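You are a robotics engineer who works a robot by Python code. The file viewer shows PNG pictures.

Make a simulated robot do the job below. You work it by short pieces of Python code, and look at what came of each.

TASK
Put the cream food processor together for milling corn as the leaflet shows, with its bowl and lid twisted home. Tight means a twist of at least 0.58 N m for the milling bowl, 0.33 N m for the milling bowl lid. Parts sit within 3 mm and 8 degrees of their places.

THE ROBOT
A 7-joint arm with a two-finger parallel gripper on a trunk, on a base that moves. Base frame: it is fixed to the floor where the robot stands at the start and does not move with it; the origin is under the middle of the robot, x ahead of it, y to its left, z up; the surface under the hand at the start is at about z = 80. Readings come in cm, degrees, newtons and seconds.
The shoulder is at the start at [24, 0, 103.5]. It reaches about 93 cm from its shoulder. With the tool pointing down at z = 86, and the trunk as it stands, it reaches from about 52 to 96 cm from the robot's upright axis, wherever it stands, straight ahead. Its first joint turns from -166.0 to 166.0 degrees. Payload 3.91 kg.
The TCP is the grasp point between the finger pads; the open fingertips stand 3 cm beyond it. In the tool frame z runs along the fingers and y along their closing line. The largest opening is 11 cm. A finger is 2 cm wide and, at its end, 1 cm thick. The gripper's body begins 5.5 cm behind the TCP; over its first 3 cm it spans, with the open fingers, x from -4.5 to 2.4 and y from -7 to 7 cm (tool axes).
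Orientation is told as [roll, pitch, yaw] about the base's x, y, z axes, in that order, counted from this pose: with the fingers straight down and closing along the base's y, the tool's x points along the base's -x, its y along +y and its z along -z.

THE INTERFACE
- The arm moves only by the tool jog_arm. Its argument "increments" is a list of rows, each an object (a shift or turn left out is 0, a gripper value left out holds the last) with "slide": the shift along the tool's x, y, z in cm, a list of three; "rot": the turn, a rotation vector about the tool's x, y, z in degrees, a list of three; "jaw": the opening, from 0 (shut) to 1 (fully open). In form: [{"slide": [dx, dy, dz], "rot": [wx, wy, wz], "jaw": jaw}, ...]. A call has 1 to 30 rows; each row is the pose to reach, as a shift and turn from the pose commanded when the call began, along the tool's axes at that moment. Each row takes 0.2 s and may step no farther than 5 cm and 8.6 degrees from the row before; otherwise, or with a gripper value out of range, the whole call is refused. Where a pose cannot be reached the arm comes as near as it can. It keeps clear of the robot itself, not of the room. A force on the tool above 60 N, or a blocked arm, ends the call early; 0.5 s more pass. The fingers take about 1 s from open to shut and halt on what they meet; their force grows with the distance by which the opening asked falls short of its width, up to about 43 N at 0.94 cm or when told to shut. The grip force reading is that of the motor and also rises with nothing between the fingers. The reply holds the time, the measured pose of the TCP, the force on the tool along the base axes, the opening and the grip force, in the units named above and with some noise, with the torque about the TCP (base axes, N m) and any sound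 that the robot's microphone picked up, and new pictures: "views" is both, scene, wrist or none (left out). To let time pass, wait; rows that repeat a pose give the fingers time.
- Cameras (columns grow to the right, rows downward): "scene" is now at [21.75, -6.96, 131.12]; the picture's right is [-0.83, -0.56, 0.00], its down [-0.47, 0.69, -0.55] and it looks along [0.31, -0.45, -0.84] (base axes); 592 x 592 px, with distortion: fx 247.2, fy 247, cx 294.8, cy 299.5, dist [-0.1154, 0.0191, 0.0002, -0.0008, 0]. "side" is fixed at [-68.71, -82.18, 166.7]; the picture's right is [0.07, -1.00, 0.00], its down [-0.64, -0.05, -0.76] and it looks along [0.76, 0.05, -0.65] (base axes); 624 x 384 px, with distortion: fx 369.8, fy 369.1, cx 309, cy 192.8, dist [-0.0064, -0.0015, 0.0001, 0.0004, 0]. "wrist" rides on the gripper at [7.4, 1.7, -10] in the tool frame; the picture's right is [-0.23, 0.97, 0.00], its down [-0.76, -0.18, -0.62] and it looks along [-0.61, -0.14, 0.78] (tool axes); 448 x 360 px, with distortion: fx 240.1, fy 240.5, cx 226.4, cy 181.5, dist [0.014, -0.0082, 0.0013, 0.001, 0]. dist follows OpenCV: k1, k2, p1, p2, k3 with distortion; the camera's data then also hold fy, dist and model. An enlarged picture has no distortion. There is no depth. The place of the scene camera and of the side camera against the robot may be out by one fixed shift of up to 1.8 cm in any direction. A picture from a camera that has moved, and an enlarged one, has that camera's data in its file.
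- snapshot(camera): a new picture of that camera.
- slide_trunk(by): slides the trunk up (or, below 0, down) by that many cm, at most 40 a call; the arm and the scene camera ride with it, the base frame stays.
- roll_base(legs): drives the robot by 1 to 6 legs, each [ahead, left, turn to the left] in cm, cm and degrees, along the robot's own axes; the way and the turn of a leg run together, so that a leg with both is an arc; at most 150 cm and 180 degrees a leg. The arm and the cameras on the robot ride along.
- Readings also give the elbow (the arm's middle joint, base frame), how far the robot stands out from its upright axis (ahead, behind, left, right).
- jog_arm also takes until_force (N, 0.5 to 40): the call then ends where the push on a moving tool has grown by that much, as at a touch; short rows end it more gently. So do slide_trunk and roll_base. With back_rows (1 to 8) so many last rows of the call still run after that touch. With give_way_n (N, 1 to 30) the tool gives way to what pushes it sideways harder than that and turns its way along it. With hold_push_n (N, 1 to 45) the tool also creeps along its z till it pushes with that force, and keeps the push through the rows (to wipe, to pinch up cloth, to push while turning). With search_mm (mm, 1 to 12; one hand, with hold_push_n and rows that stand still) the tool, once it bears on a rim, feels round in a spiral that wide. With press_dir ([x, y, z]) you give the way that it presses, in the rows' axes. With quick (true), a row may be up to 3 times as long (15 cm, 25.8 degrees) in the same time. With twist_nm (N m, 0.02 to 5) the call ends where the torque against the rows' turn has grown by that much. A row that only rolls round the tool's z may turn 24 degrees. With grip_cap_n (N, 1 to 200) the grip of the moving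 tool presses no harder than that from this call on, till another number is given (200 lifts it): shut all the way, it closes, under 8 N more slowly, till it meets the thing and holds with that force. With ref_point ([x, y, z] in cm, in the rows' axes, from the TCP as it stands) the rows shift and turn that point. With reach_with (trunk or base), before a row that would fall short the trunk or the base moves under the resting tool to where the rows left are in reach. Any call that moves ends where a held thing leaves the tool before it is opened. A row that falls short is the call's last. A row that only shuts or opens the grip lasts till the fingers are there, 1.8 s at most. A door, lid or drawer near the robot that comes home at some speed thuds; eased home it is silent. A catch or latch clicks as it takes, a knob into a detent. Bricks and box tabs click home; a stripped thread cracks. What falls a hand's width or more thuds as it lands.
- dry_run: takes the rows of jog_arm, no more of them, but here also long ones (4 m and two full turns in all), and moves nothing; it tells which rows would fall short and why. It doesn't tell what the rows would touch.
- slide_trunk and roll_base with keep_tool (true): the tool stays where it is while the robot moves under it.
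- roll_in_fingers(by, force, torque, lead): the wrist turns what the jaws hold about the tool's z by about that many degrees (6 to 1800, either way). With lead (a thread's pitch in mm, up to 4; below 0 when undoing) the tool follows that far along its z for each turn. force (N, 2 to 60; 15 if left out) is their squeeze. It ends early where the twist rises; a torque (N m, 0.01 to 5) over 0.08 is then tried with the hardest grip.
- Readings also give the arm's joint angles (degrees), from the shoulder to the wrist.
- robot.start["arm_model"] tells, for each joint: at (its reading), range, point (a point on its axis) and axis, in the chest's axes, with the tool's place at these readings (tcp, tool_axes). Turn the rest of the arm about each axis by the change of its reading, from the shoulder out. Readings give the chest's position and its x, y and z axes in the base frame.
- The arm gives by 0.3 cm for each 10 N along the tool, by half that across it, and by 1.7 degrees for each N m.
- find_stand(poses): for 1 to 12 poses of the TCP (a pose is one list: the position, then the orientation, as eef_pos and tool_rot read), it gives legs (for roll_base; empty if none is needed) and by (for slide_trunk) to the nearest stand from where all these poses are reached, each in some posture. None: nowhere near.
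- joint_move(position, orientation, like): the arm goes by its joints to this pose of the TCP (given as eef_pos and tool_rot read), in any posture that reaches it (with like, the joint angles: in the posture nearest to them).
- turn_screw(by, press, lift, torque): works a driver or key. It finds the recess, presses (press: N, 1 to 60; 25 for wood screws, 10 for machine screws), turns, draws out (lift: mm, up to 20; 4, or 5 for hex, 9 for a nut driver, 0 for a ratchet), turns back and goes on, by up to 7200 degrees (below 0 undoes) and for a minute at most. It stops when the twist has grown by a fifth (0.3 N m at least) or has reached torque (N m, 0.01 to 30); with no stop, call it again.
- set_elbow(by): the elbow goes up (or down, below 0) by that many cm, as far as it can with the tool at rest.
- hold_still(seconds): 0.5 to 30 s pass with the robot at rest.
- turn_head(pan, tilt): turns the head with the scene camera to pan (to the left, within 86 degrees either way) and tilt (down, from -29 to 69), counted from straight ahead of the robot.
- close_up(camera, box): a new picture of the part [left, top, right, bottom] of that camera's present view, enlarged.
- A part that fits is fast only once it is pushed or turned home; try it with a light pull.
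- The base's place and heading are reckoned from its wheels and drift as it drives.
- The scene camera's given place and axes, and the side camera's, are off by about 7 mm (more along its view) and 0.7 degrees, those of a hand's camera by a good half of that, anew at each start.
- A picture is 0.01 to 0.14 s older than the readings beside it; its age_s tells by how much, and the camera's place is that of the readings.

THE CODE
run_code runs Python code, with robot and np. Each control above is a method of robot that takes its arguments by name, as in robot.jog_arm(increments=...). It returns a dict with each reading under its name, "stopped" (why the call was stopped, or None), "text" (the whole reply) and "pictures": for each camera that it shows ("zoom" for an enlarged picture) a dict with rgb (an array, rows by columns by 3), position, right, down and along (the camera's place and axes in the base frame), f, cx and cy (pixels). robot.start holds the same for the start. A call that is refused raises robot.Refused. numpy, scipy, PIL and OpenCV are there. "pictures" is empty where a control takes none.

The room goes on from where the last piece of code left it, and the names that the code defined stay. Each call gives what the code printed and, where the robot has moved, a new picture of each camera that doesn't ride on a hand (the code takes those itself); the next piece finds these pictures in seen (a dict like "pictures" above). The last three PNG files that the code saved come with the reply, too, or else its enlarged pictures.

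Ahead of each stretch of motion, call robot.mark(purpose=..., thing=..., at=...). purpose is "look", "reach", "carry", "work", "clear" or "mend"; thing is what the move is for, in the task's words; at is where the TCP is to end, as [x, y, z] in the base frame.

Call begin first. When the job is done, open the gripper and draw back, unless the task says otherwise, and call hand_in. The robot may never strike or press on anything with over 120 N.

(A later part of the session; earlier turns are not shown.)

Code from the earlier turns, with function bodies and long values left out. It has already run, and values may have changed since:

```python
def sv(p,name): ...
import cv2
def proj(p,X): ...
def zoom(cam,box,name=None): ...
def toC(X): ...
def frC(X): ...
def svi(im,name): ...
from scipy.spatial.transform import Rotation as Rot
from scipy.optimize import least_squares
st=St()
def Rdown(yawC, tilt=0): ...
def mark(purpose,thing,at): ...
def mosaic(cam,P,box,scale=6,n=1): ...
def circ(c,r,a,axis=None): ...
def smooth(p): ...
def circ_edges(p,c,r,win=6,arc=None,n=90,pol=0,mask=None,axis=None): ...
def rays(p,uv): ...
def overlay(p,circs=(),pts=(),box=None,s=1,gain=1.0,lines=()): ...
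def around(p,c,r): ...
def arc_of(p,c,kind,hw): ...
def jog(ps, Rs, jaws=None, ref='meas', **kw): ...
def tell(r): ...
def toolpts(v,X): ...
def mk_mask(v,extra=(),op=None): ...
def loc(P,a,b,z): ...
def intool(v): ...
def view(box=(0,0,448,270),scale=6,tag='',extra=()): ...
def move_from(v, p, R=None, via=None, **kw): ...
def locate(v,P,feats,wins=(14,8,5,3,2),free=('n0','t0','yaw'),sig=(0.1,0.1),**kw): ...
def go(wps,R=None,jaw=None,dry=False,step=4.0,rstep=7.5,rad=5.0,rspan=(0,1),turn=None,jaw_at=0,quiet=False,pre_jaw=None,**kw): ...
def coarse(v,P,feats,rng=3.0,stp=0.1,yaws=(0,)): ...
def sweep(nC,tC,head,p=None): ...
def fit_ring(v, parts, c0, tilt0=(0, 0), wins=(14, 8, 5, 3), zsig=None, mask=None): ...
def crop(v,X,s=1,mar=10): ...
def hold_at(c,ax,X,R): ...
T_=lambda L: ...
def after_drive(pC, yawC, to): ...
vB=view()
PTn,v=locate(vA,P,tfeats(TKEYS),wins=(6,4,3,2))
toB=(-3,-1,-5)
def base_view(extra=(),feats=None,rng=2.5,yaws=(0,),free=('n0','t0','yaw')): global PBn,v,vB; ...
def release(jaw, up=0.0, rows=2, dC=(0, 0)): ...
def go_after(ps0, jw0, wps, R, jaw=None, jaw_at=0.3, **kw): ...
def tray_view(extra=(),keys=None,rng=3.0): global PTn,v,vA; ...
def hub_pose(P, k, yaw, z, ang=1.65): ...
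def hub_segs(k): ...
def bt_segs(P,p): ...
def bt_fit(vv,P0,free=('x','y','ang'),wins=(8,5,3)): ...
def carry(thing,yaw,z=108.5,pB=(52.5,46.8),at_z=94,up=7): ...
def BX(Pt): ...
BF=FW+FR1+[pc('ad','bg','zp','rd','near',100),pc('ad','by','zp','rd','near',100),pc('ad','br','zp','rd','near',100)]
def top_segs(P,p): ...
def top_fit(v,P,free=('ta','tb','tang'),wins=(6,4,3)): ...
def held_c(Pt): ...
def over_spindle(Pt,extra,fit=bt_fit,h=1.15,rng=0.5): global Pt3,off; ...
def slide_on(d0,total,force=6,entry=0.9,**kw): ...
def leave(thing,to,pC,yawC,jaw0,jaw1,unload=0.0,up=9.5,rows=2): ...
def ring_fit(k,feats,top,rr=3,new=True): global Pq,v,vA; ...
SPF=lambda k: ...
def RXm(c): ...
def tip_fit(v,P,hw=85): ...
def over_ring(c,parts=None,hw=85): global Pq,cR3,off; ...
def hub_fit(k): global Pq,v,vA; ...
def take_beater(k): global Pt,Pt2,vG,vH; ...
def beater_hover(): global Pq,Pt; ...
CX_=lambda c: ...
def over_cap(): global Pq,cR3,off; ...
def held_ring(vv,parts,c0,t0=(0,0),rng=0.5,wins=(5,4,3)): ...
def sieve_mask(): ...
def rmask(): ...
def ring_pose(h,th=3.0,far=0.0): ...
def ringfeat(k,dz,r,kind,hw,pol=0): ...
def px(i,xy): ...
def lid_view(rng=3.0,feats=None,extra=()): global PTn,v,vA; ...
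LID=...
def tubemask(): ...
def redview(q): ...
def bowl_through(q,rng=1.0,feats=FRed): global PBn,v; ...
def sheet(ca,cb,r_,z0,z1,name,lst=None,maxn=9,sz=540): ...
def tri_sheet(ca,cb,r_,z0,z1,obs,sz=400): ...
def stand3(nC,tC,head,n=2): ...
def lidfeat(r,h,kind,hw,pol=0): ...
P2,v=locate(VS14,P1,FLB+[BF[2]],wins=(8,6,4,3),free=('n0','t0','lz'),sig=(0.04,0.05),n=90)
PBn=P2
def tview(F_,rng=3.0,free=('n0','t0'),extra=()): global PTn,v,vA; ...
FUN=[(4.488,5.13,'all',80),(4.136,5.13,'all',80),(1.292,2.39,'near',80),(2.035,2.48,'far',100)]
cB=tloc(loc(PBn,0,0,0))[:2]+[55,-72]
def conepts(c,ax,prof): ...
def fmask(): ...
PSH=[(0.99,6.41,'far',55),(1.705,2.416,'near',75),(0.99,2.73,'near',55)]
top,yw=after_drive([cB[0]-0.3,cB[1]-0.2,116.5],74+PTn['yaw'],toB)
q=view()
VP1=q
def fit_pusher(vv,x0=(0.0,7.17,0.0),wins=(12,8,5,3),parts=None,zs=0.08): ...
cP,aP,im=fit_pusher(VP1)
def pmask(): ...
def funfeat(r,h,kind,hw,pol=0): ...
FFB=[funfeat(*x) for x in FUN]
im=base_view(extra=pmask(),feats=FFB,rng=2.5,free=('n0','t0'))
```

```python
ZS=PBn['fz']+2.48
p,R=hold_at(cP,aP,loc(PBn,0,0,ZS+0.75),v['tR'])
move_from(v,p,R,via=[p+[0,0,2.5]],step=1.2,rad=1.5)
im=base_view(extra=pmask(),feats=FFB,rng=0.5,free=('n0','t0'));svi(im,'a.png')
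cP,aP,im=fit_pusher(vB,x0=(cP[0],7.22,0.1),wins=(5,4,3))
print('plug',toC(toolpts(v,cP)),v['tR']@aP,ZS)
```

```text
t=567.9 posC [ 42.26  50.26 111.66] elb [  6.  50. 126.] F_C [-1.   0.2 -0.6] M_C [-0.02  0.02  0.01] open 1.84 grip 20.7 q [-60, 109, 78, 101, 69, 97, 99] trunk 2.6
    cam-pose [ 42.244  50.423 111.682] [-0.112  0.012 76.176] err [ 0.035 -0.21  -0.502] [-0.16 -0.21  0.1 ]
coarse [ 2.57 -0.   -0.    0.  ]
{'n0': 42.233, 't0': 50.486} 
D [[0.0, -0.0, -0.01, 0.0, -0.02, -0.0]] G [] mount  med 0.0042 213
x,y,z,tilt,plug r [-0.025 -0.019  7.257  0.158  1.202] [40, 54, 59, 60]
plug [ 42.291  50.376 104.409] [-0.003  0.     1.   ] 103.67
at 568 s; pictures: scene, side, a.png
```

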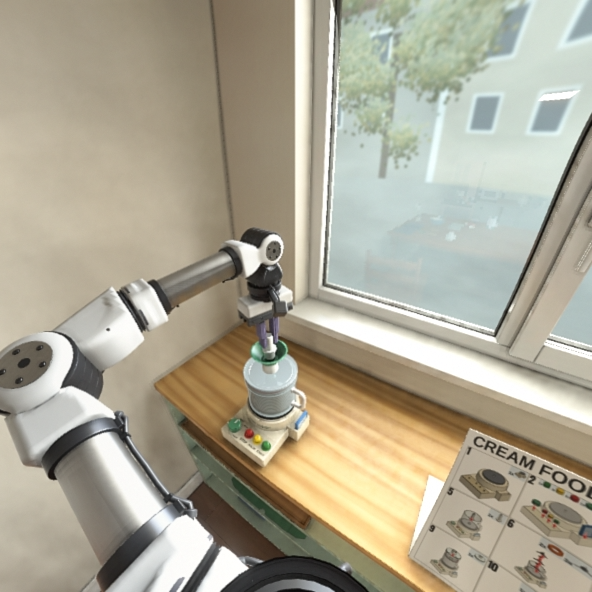

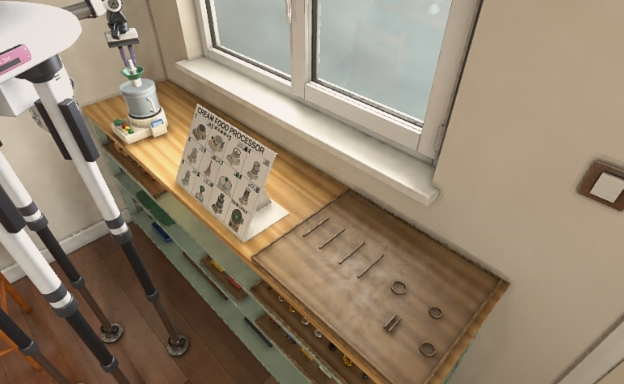

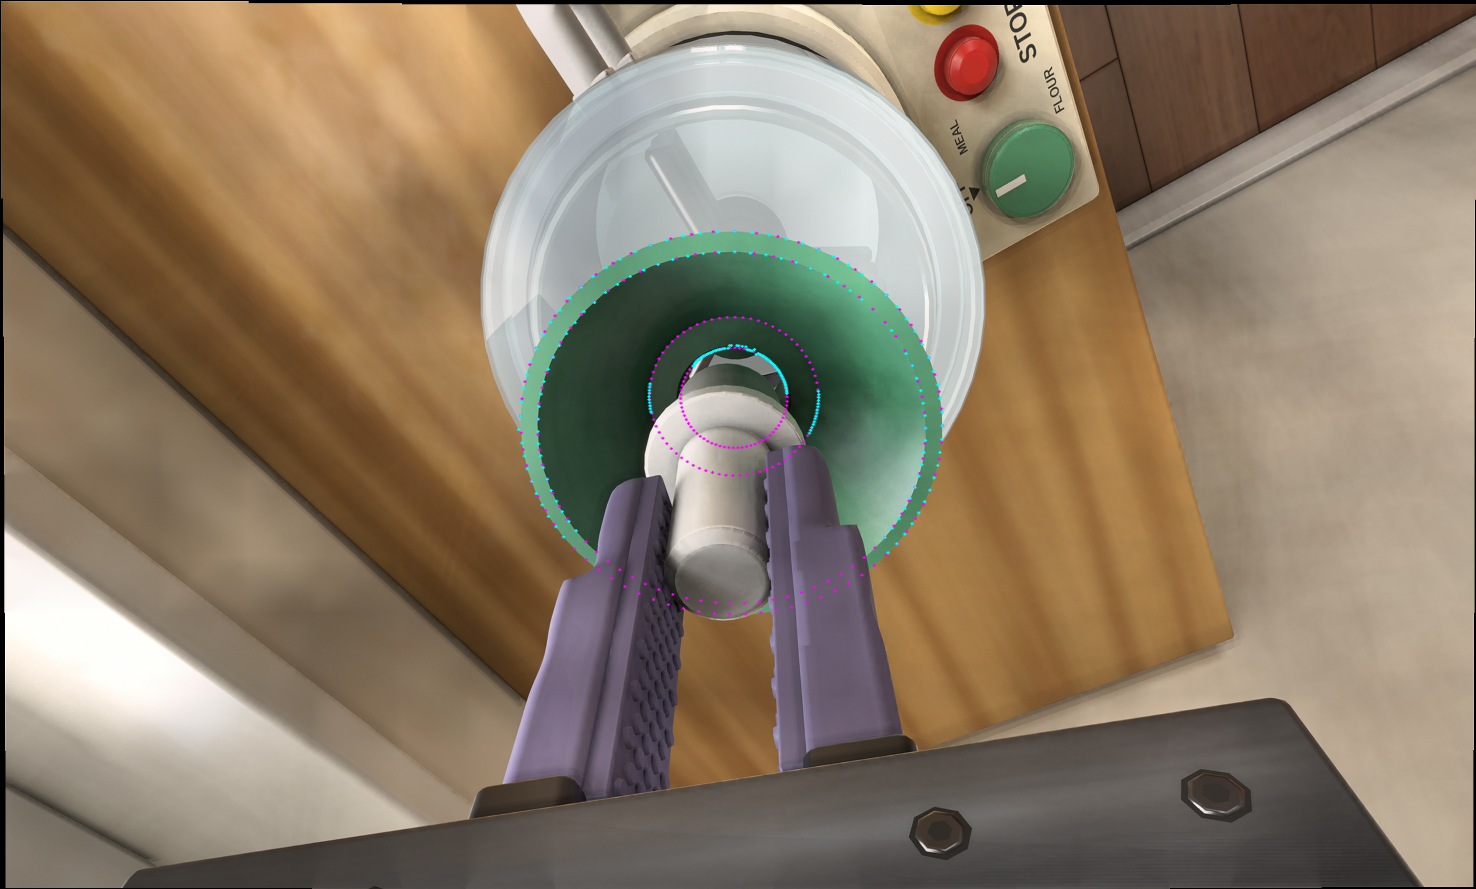

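```python
d=loc(PBn,0,0,0)-toolpts(v,cP);d[2]=0
zs=[0.1,0.3,0.5,0.65,0.8,0.95,1.15,1.5,1.9,2.3,2.6]+list(2.6+np.arange(1,9)*0.15)
ps=[st.cp+d+[0,0,-z] for z in zs]
r=jog(ps,[st.cR]*len(ps),ref='cmd',until_force=6);tell(r);print(r.get('heard'))
im=base_view(extra=pmask(),feats=FFB[:2],rng=0.3,free=('n0','t0'));svi(im,'a.png')
cP2,aP2,im=fit_pusher(vB,x0=(cP[0],7.22,0.1),wins=(5,4,3))
print('plug',toC(toolpts(v,cP2)),v['tR']@aP2,ZS-2.38)
sc=robot.snapshot(camera='scene')['pictures']['scene'];uv=np.ravel(proj(sc,loc(PBn,0,0,103.5)[None]))
z1=zoom('scene',[uv[0]-35,uv[1]-40,uv[0]+35,uv[1]+30]);svi(cv2.resize(z1['rgb'].astype(np.uint8),None,fx=1.6,fy=1.6,interpolation=cv2.INTER_CUBIC),'b.png')
```

```text
t=572.0 posC [ 42.2   50.46 108.49] elb [  6.  50. 125.] F_C [-1.   0.4 -0.1] M_C [0.02 0.01 0.02] open 1.84 grip 20.0 q [-61, 106, 81, 103, 72, 95, 99] trunk 2.6
   STOP: stopped in row 18: the force on the tool changed by as much as was asked; the commanded pose now lies on the row's line, as far along as the tool got {}
    cam-pose [ 42.23   50.553 108.625] [-0.175 -0.001 76.205] err [0. 0. 0.] [0. 0. 0.]
None
coarse [2.93 0.   0.   0.  ]
{'n0': 42.209, 't0': 50.531} 
D [[0.0, -0.0, 0.02, 0.0, 0.01, -0.0]] G [] mount  med 0.0029 127
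x,y,z,tilt,plug r [-0.035 -0.023  7.251  0.315  1.167] [39, 54, 59, 34]
plug [ 42.268  50.538 101.343] [-0.006 -0.001  1.   ] 101.29
at 572 s; pictures: scene, side, a.png, b.png
```

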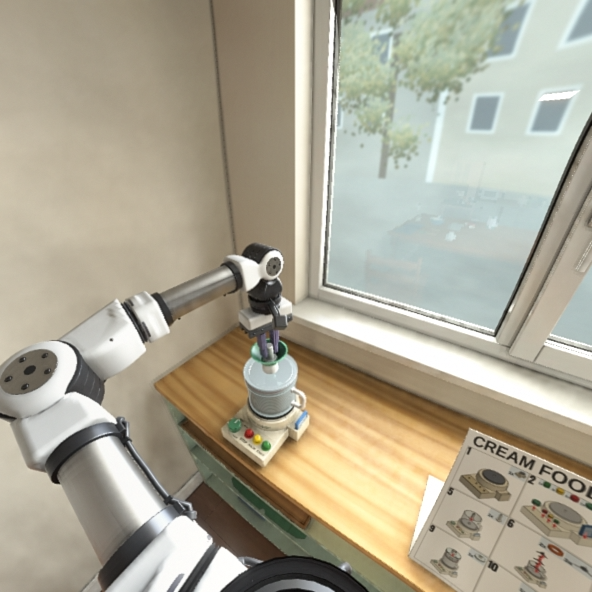

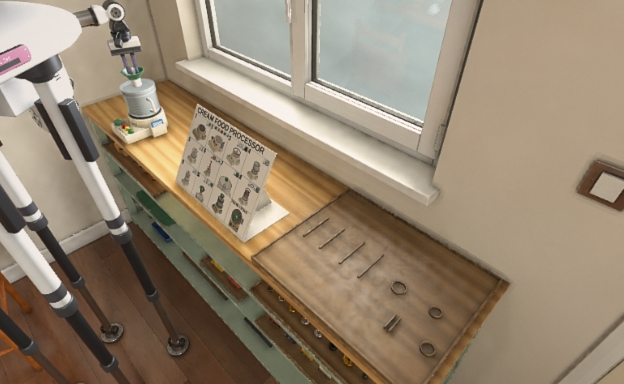

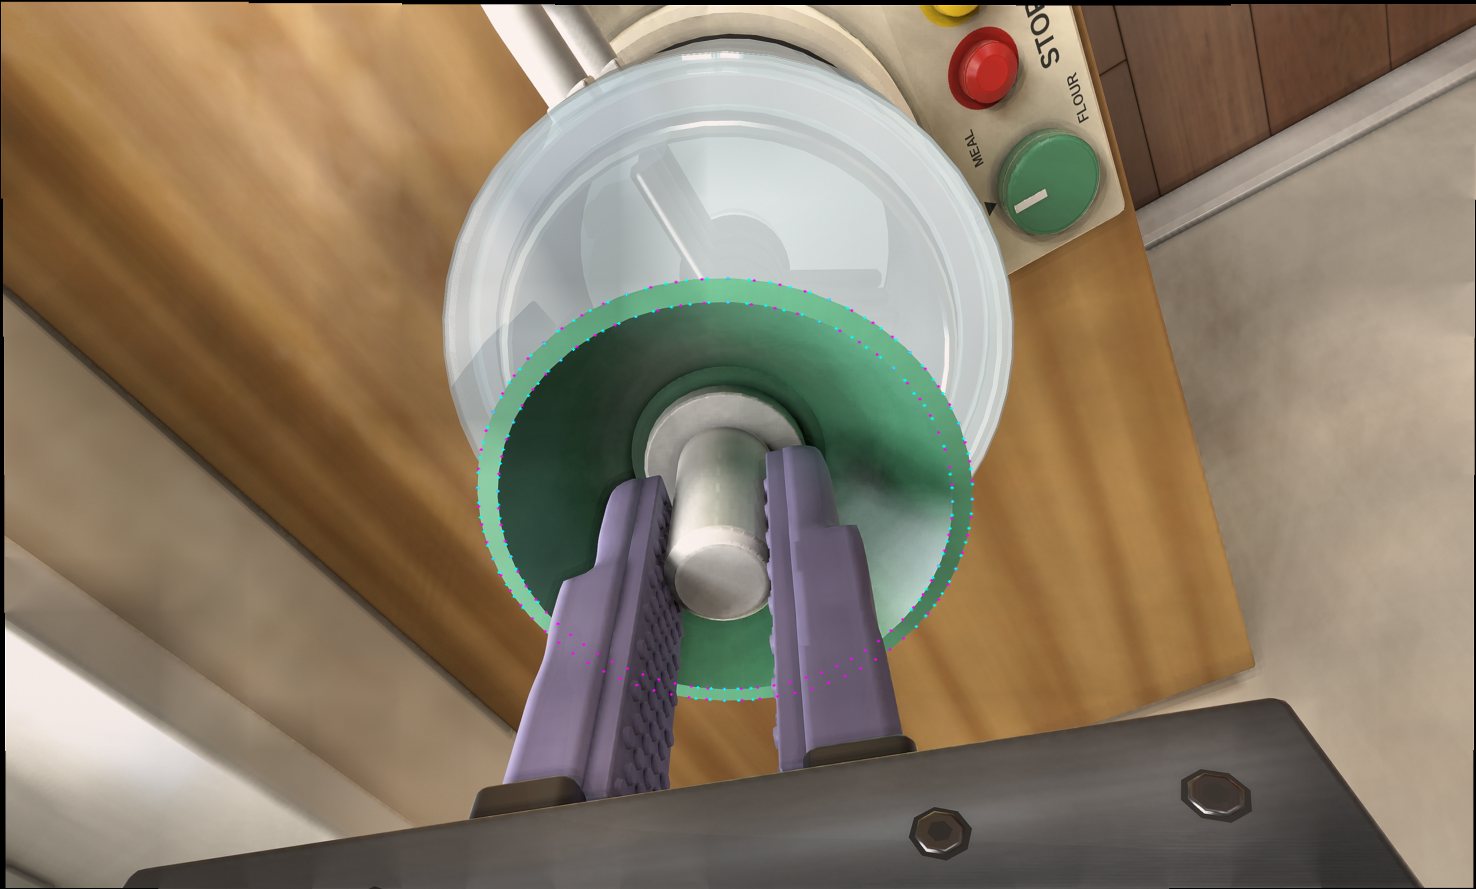

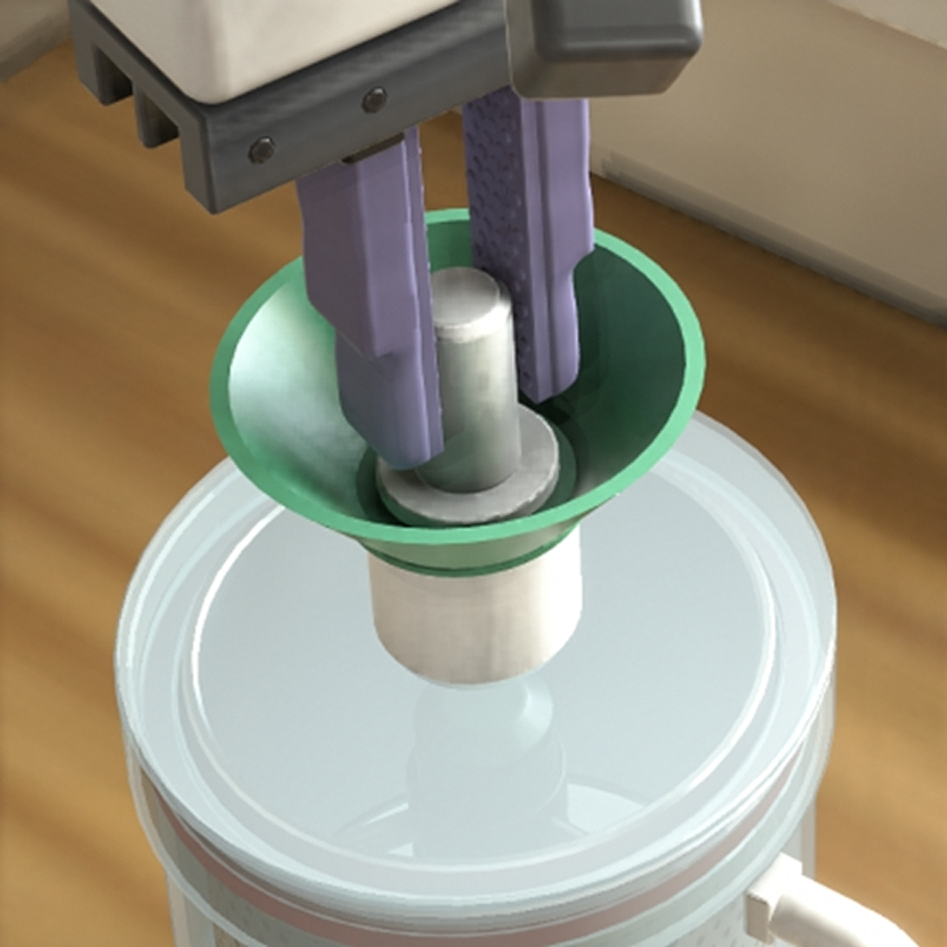

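```python
p=st.cp.copy();top=p+frC([-9,-10,11.5])
mark('clear','pusher',top)
r=go_after([p,p,p],[3.0/11]*3,[p+[0,0,7.5],top],st.cR,jaw=11,jaw_at=0.55,rad=3,step=2.6);print(r.get('heard'))
import time;time.sleep(1.0)
VF=view();svi(cv2.resize(VF['rgb'].astype(np.uint8),None,fx=0.55,fy=0.55,interpolation=cv2.INTER_AREA),'a.png')
sc=robot.snapshot(camera='scene')['pictures']['scene'];uv=np.ravel(proj(sc,loc(PBn,-2,0,94)[None]))
zs_=mosaic('scene',sc,[int(uv[0]-55),int(uv[1]-75),int(uv[0]+55),int(uv[1]+65)],scale=6);sv(zs_,'b.png')
sd=robot.snapshot(camera='side')['pictures']['side']
zd=mosaic('side',sd,[100,55,180,148],scale=6);svi(cv2.resize(zd['rgb'].astype(np.uint8),None,fx=2,fy=2,interpolation=cv2.INTER_CUBIC),'c.png')
```

```text
t=575.1 posC [ 33.29  40.29 120.21] elb [ -1.  47. 131.] F_C [0.1 0.3 0.5] M_C [-0.01  0.04  0.  ] open 10.98 grip 0.0 q [-74, 114, 60, 117, 54, 103, 89] trunk 2.6
    cam-pose [ 33.266  40.376 120.151] [ 0.137  0.04  76.236] err [ 0.036 -0.177  0.025] [0.23 0.21 0.03]
None
at 575 s; pictures: scene, side, a.png, b.png, c.png
```

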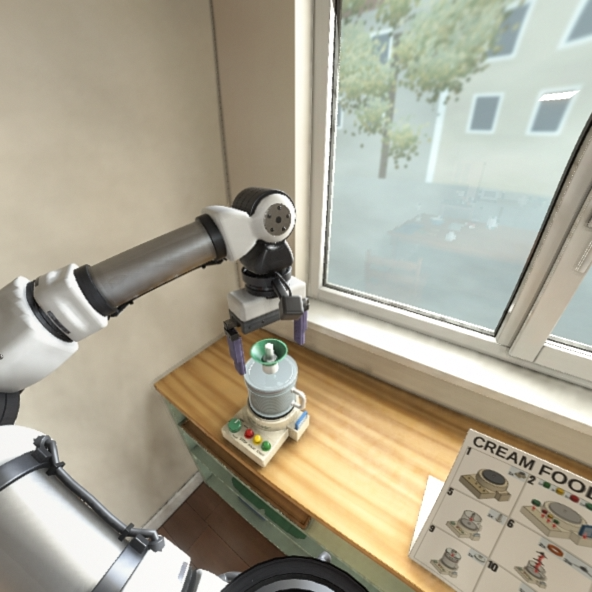

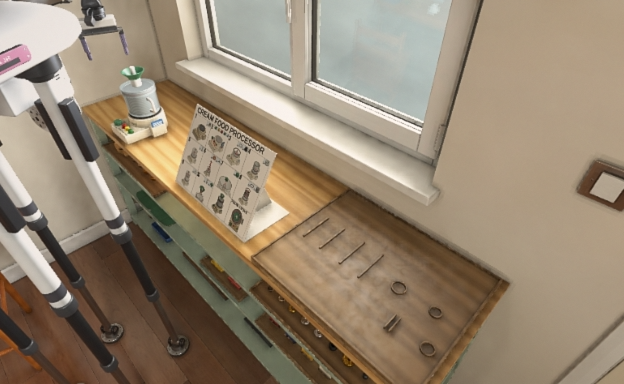

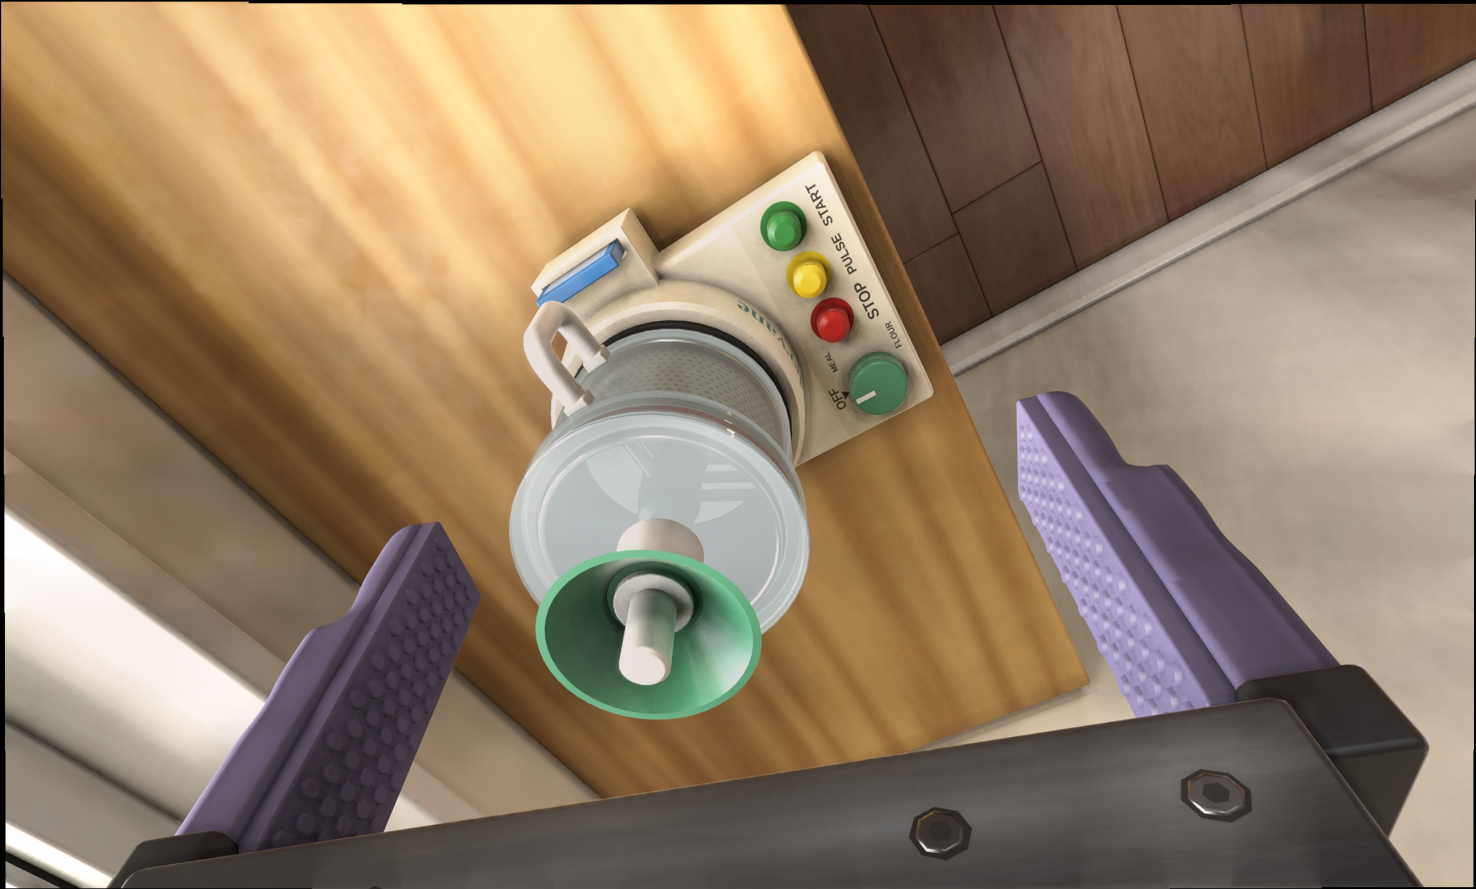

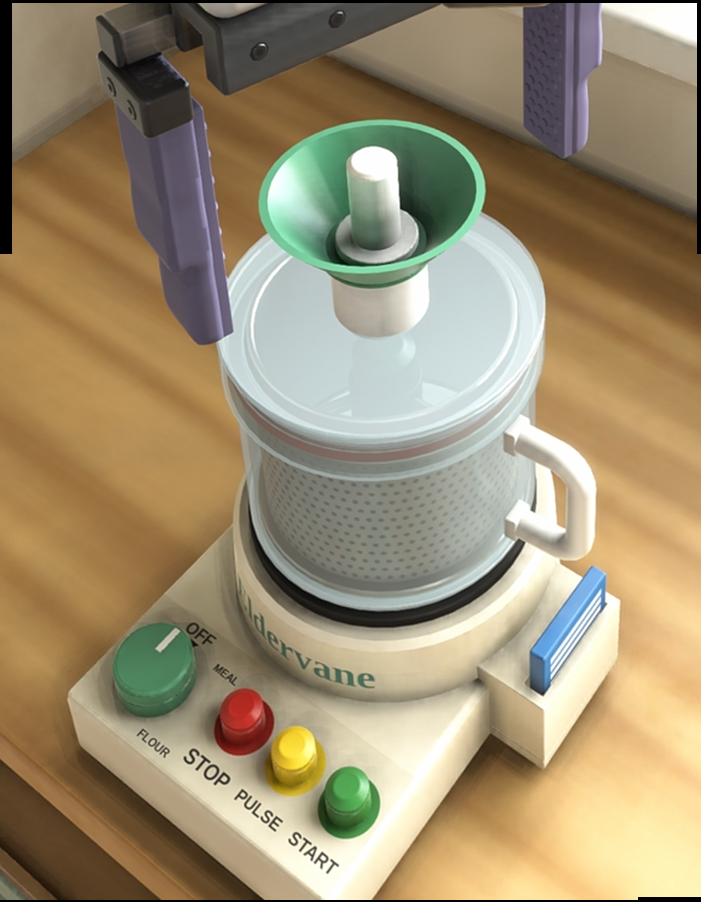

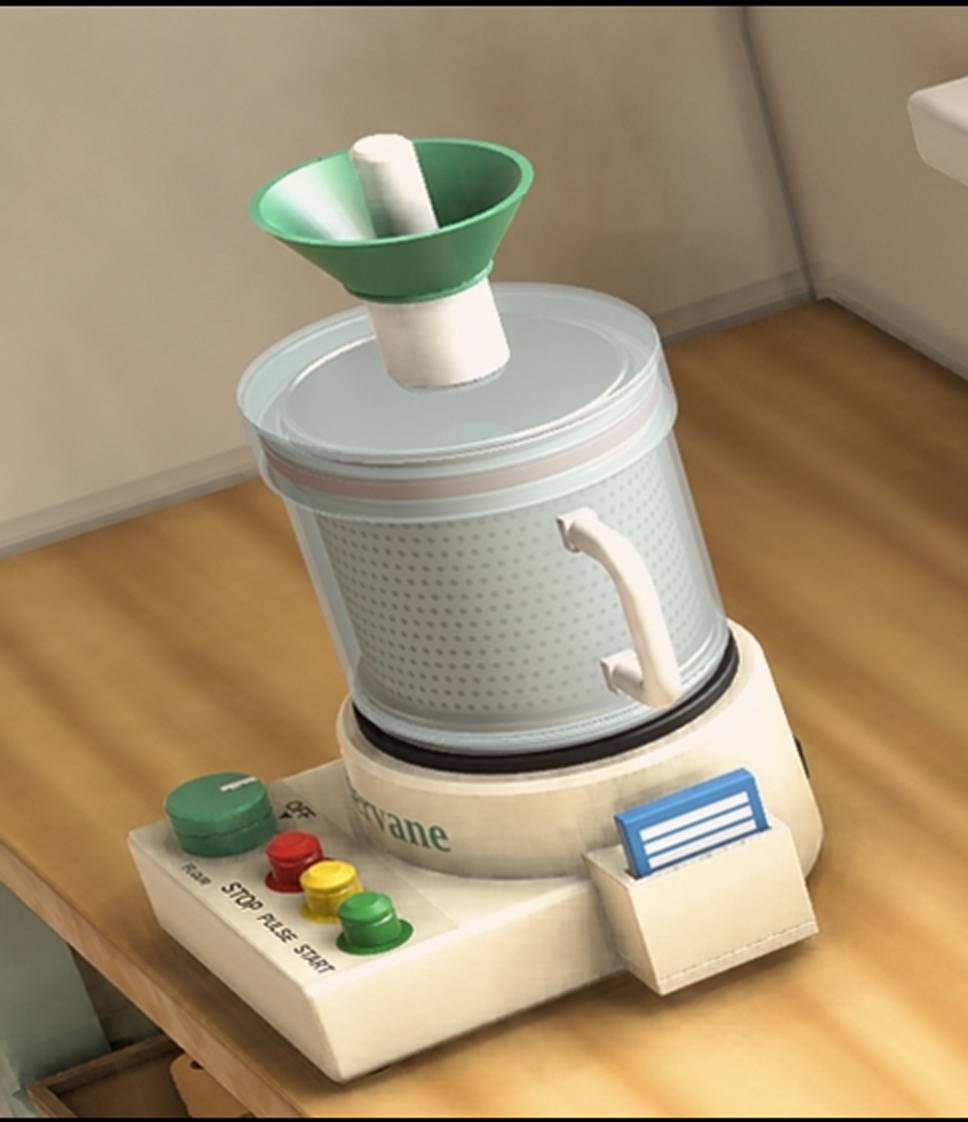

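```python
P=dict(PBn);P.update(pz=101.3,fa_=0.,fb_=0.,pa_=0.,pb_=0.,yaw=3.3)
def ft(ka,kb,kz,r,h,kind,hw): return (lambda P:(loc(P,P[ka],P[kb],P[kz]+h),r),kind,hw,None,0)
Ff=[ft('fa_','fb_','fz',4.488,5.13,'all',80),ft('fa_','fb_','fz',4.136,5.13,'all',80)]
Fp_=[ft('pa_','pb_','pz',0.99,6.41,'far',75),ft('pa_','pb_','pz',1.705,2.416,'near',90)]
Fl=[lidfeat(LID[2][0],LID[2][1],'near',55),lidfeat(LID[4][0],LID[4][1],'near',50),lidfeat(LID[3][0],LID[3][1],'far',105)]
P1=coarse(VF,P,BF[2:]+Ff,rng=0.5,stp=0.05,yaws=(-0.6,0,0.6,1.2))
P2,v=locate(VF,P1,BF[2:]+Ff+Fp_+Fl,wins=(6,4,3,2),free=('n0','t0','yaw','lz','fa_','fb_','fz','pa_','pb_','pz'),sig=(0.04,0.05),n=80)
svi(overlay(v,[f[0](P2) for f in BF[2:]+Ff+Fp_+Fl],v['E'],box=around(v,loc(P2,-2,0,96),11),s=1.0),'a.png')
print(st.r['opening'],st.r['ft_force'])
```

```text
coarse [ 5.69  0.1  -0.1   0.6 ]
{'n0': 42.311, 't0': 50.409, 'yaw': 4.017, 'lz': 97.567, 'fa_': -0.123, 'fb_': -0.061, 'fz': 101.259, 'pa_': 0.598, 'pb_': 0.647, 'pz': 100.407} 
D [[0.0, 0.0, -0.04, -0.02, 0.04, -0.0]] G [] mount  med 0.0059 841
10.98 [0.3, 0.2, 0.5]
at 575 s; pictures: a.png
```

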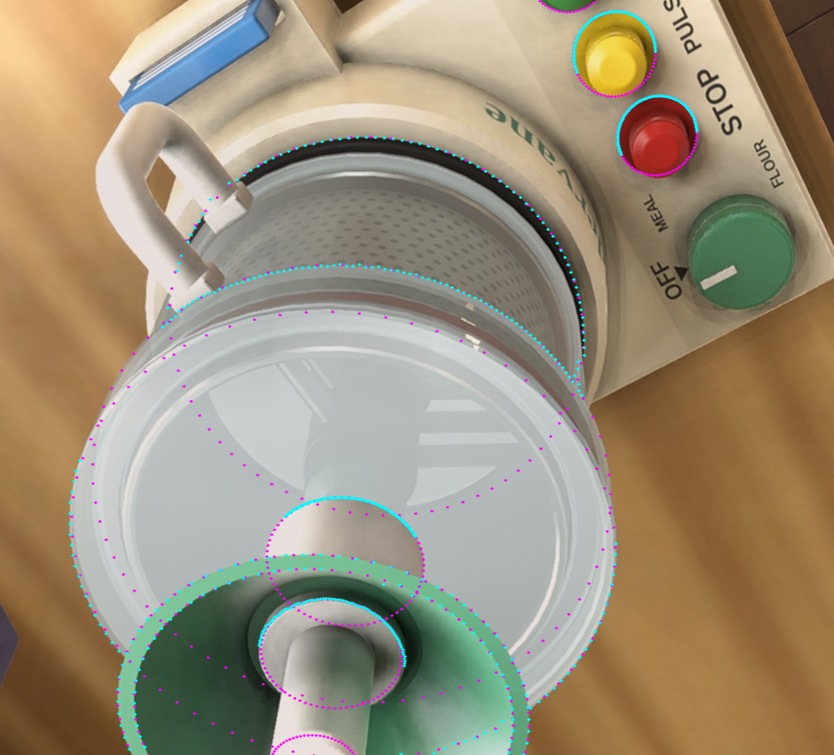

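```python
P=dict(P2);P.update(pz=P2['fz']+0.12,pa_=0.,pb_=0.)
P3,v=locate(VF,P,Fp_,wins=(8,6,4,3),free=('pa_','pb_'),sig=(0.005,0.005),n=80)
svi(overlay(v,[f[0](P3) for f in Ff+Fp_],v['E'],box=around(v,loc(P3,0,0,105),5),s=2.0),'a.png')
```

```text
{'pa_': -0.031, 'pb_': -0.025} 
D [[0.0, 0.0, -0.0, 0.0, 0.0, -0.0]] G [] mount  med 0.0064 127
at 575 s; pictures: a.png
```

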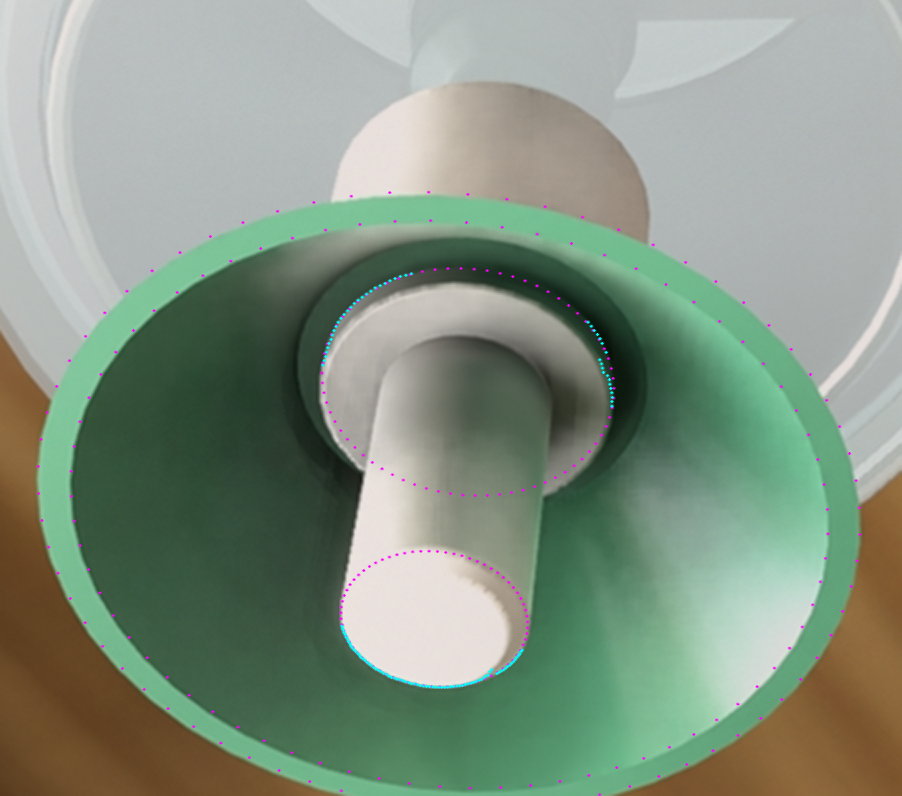

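Request:
hand_in()

```text
Handed in.
```

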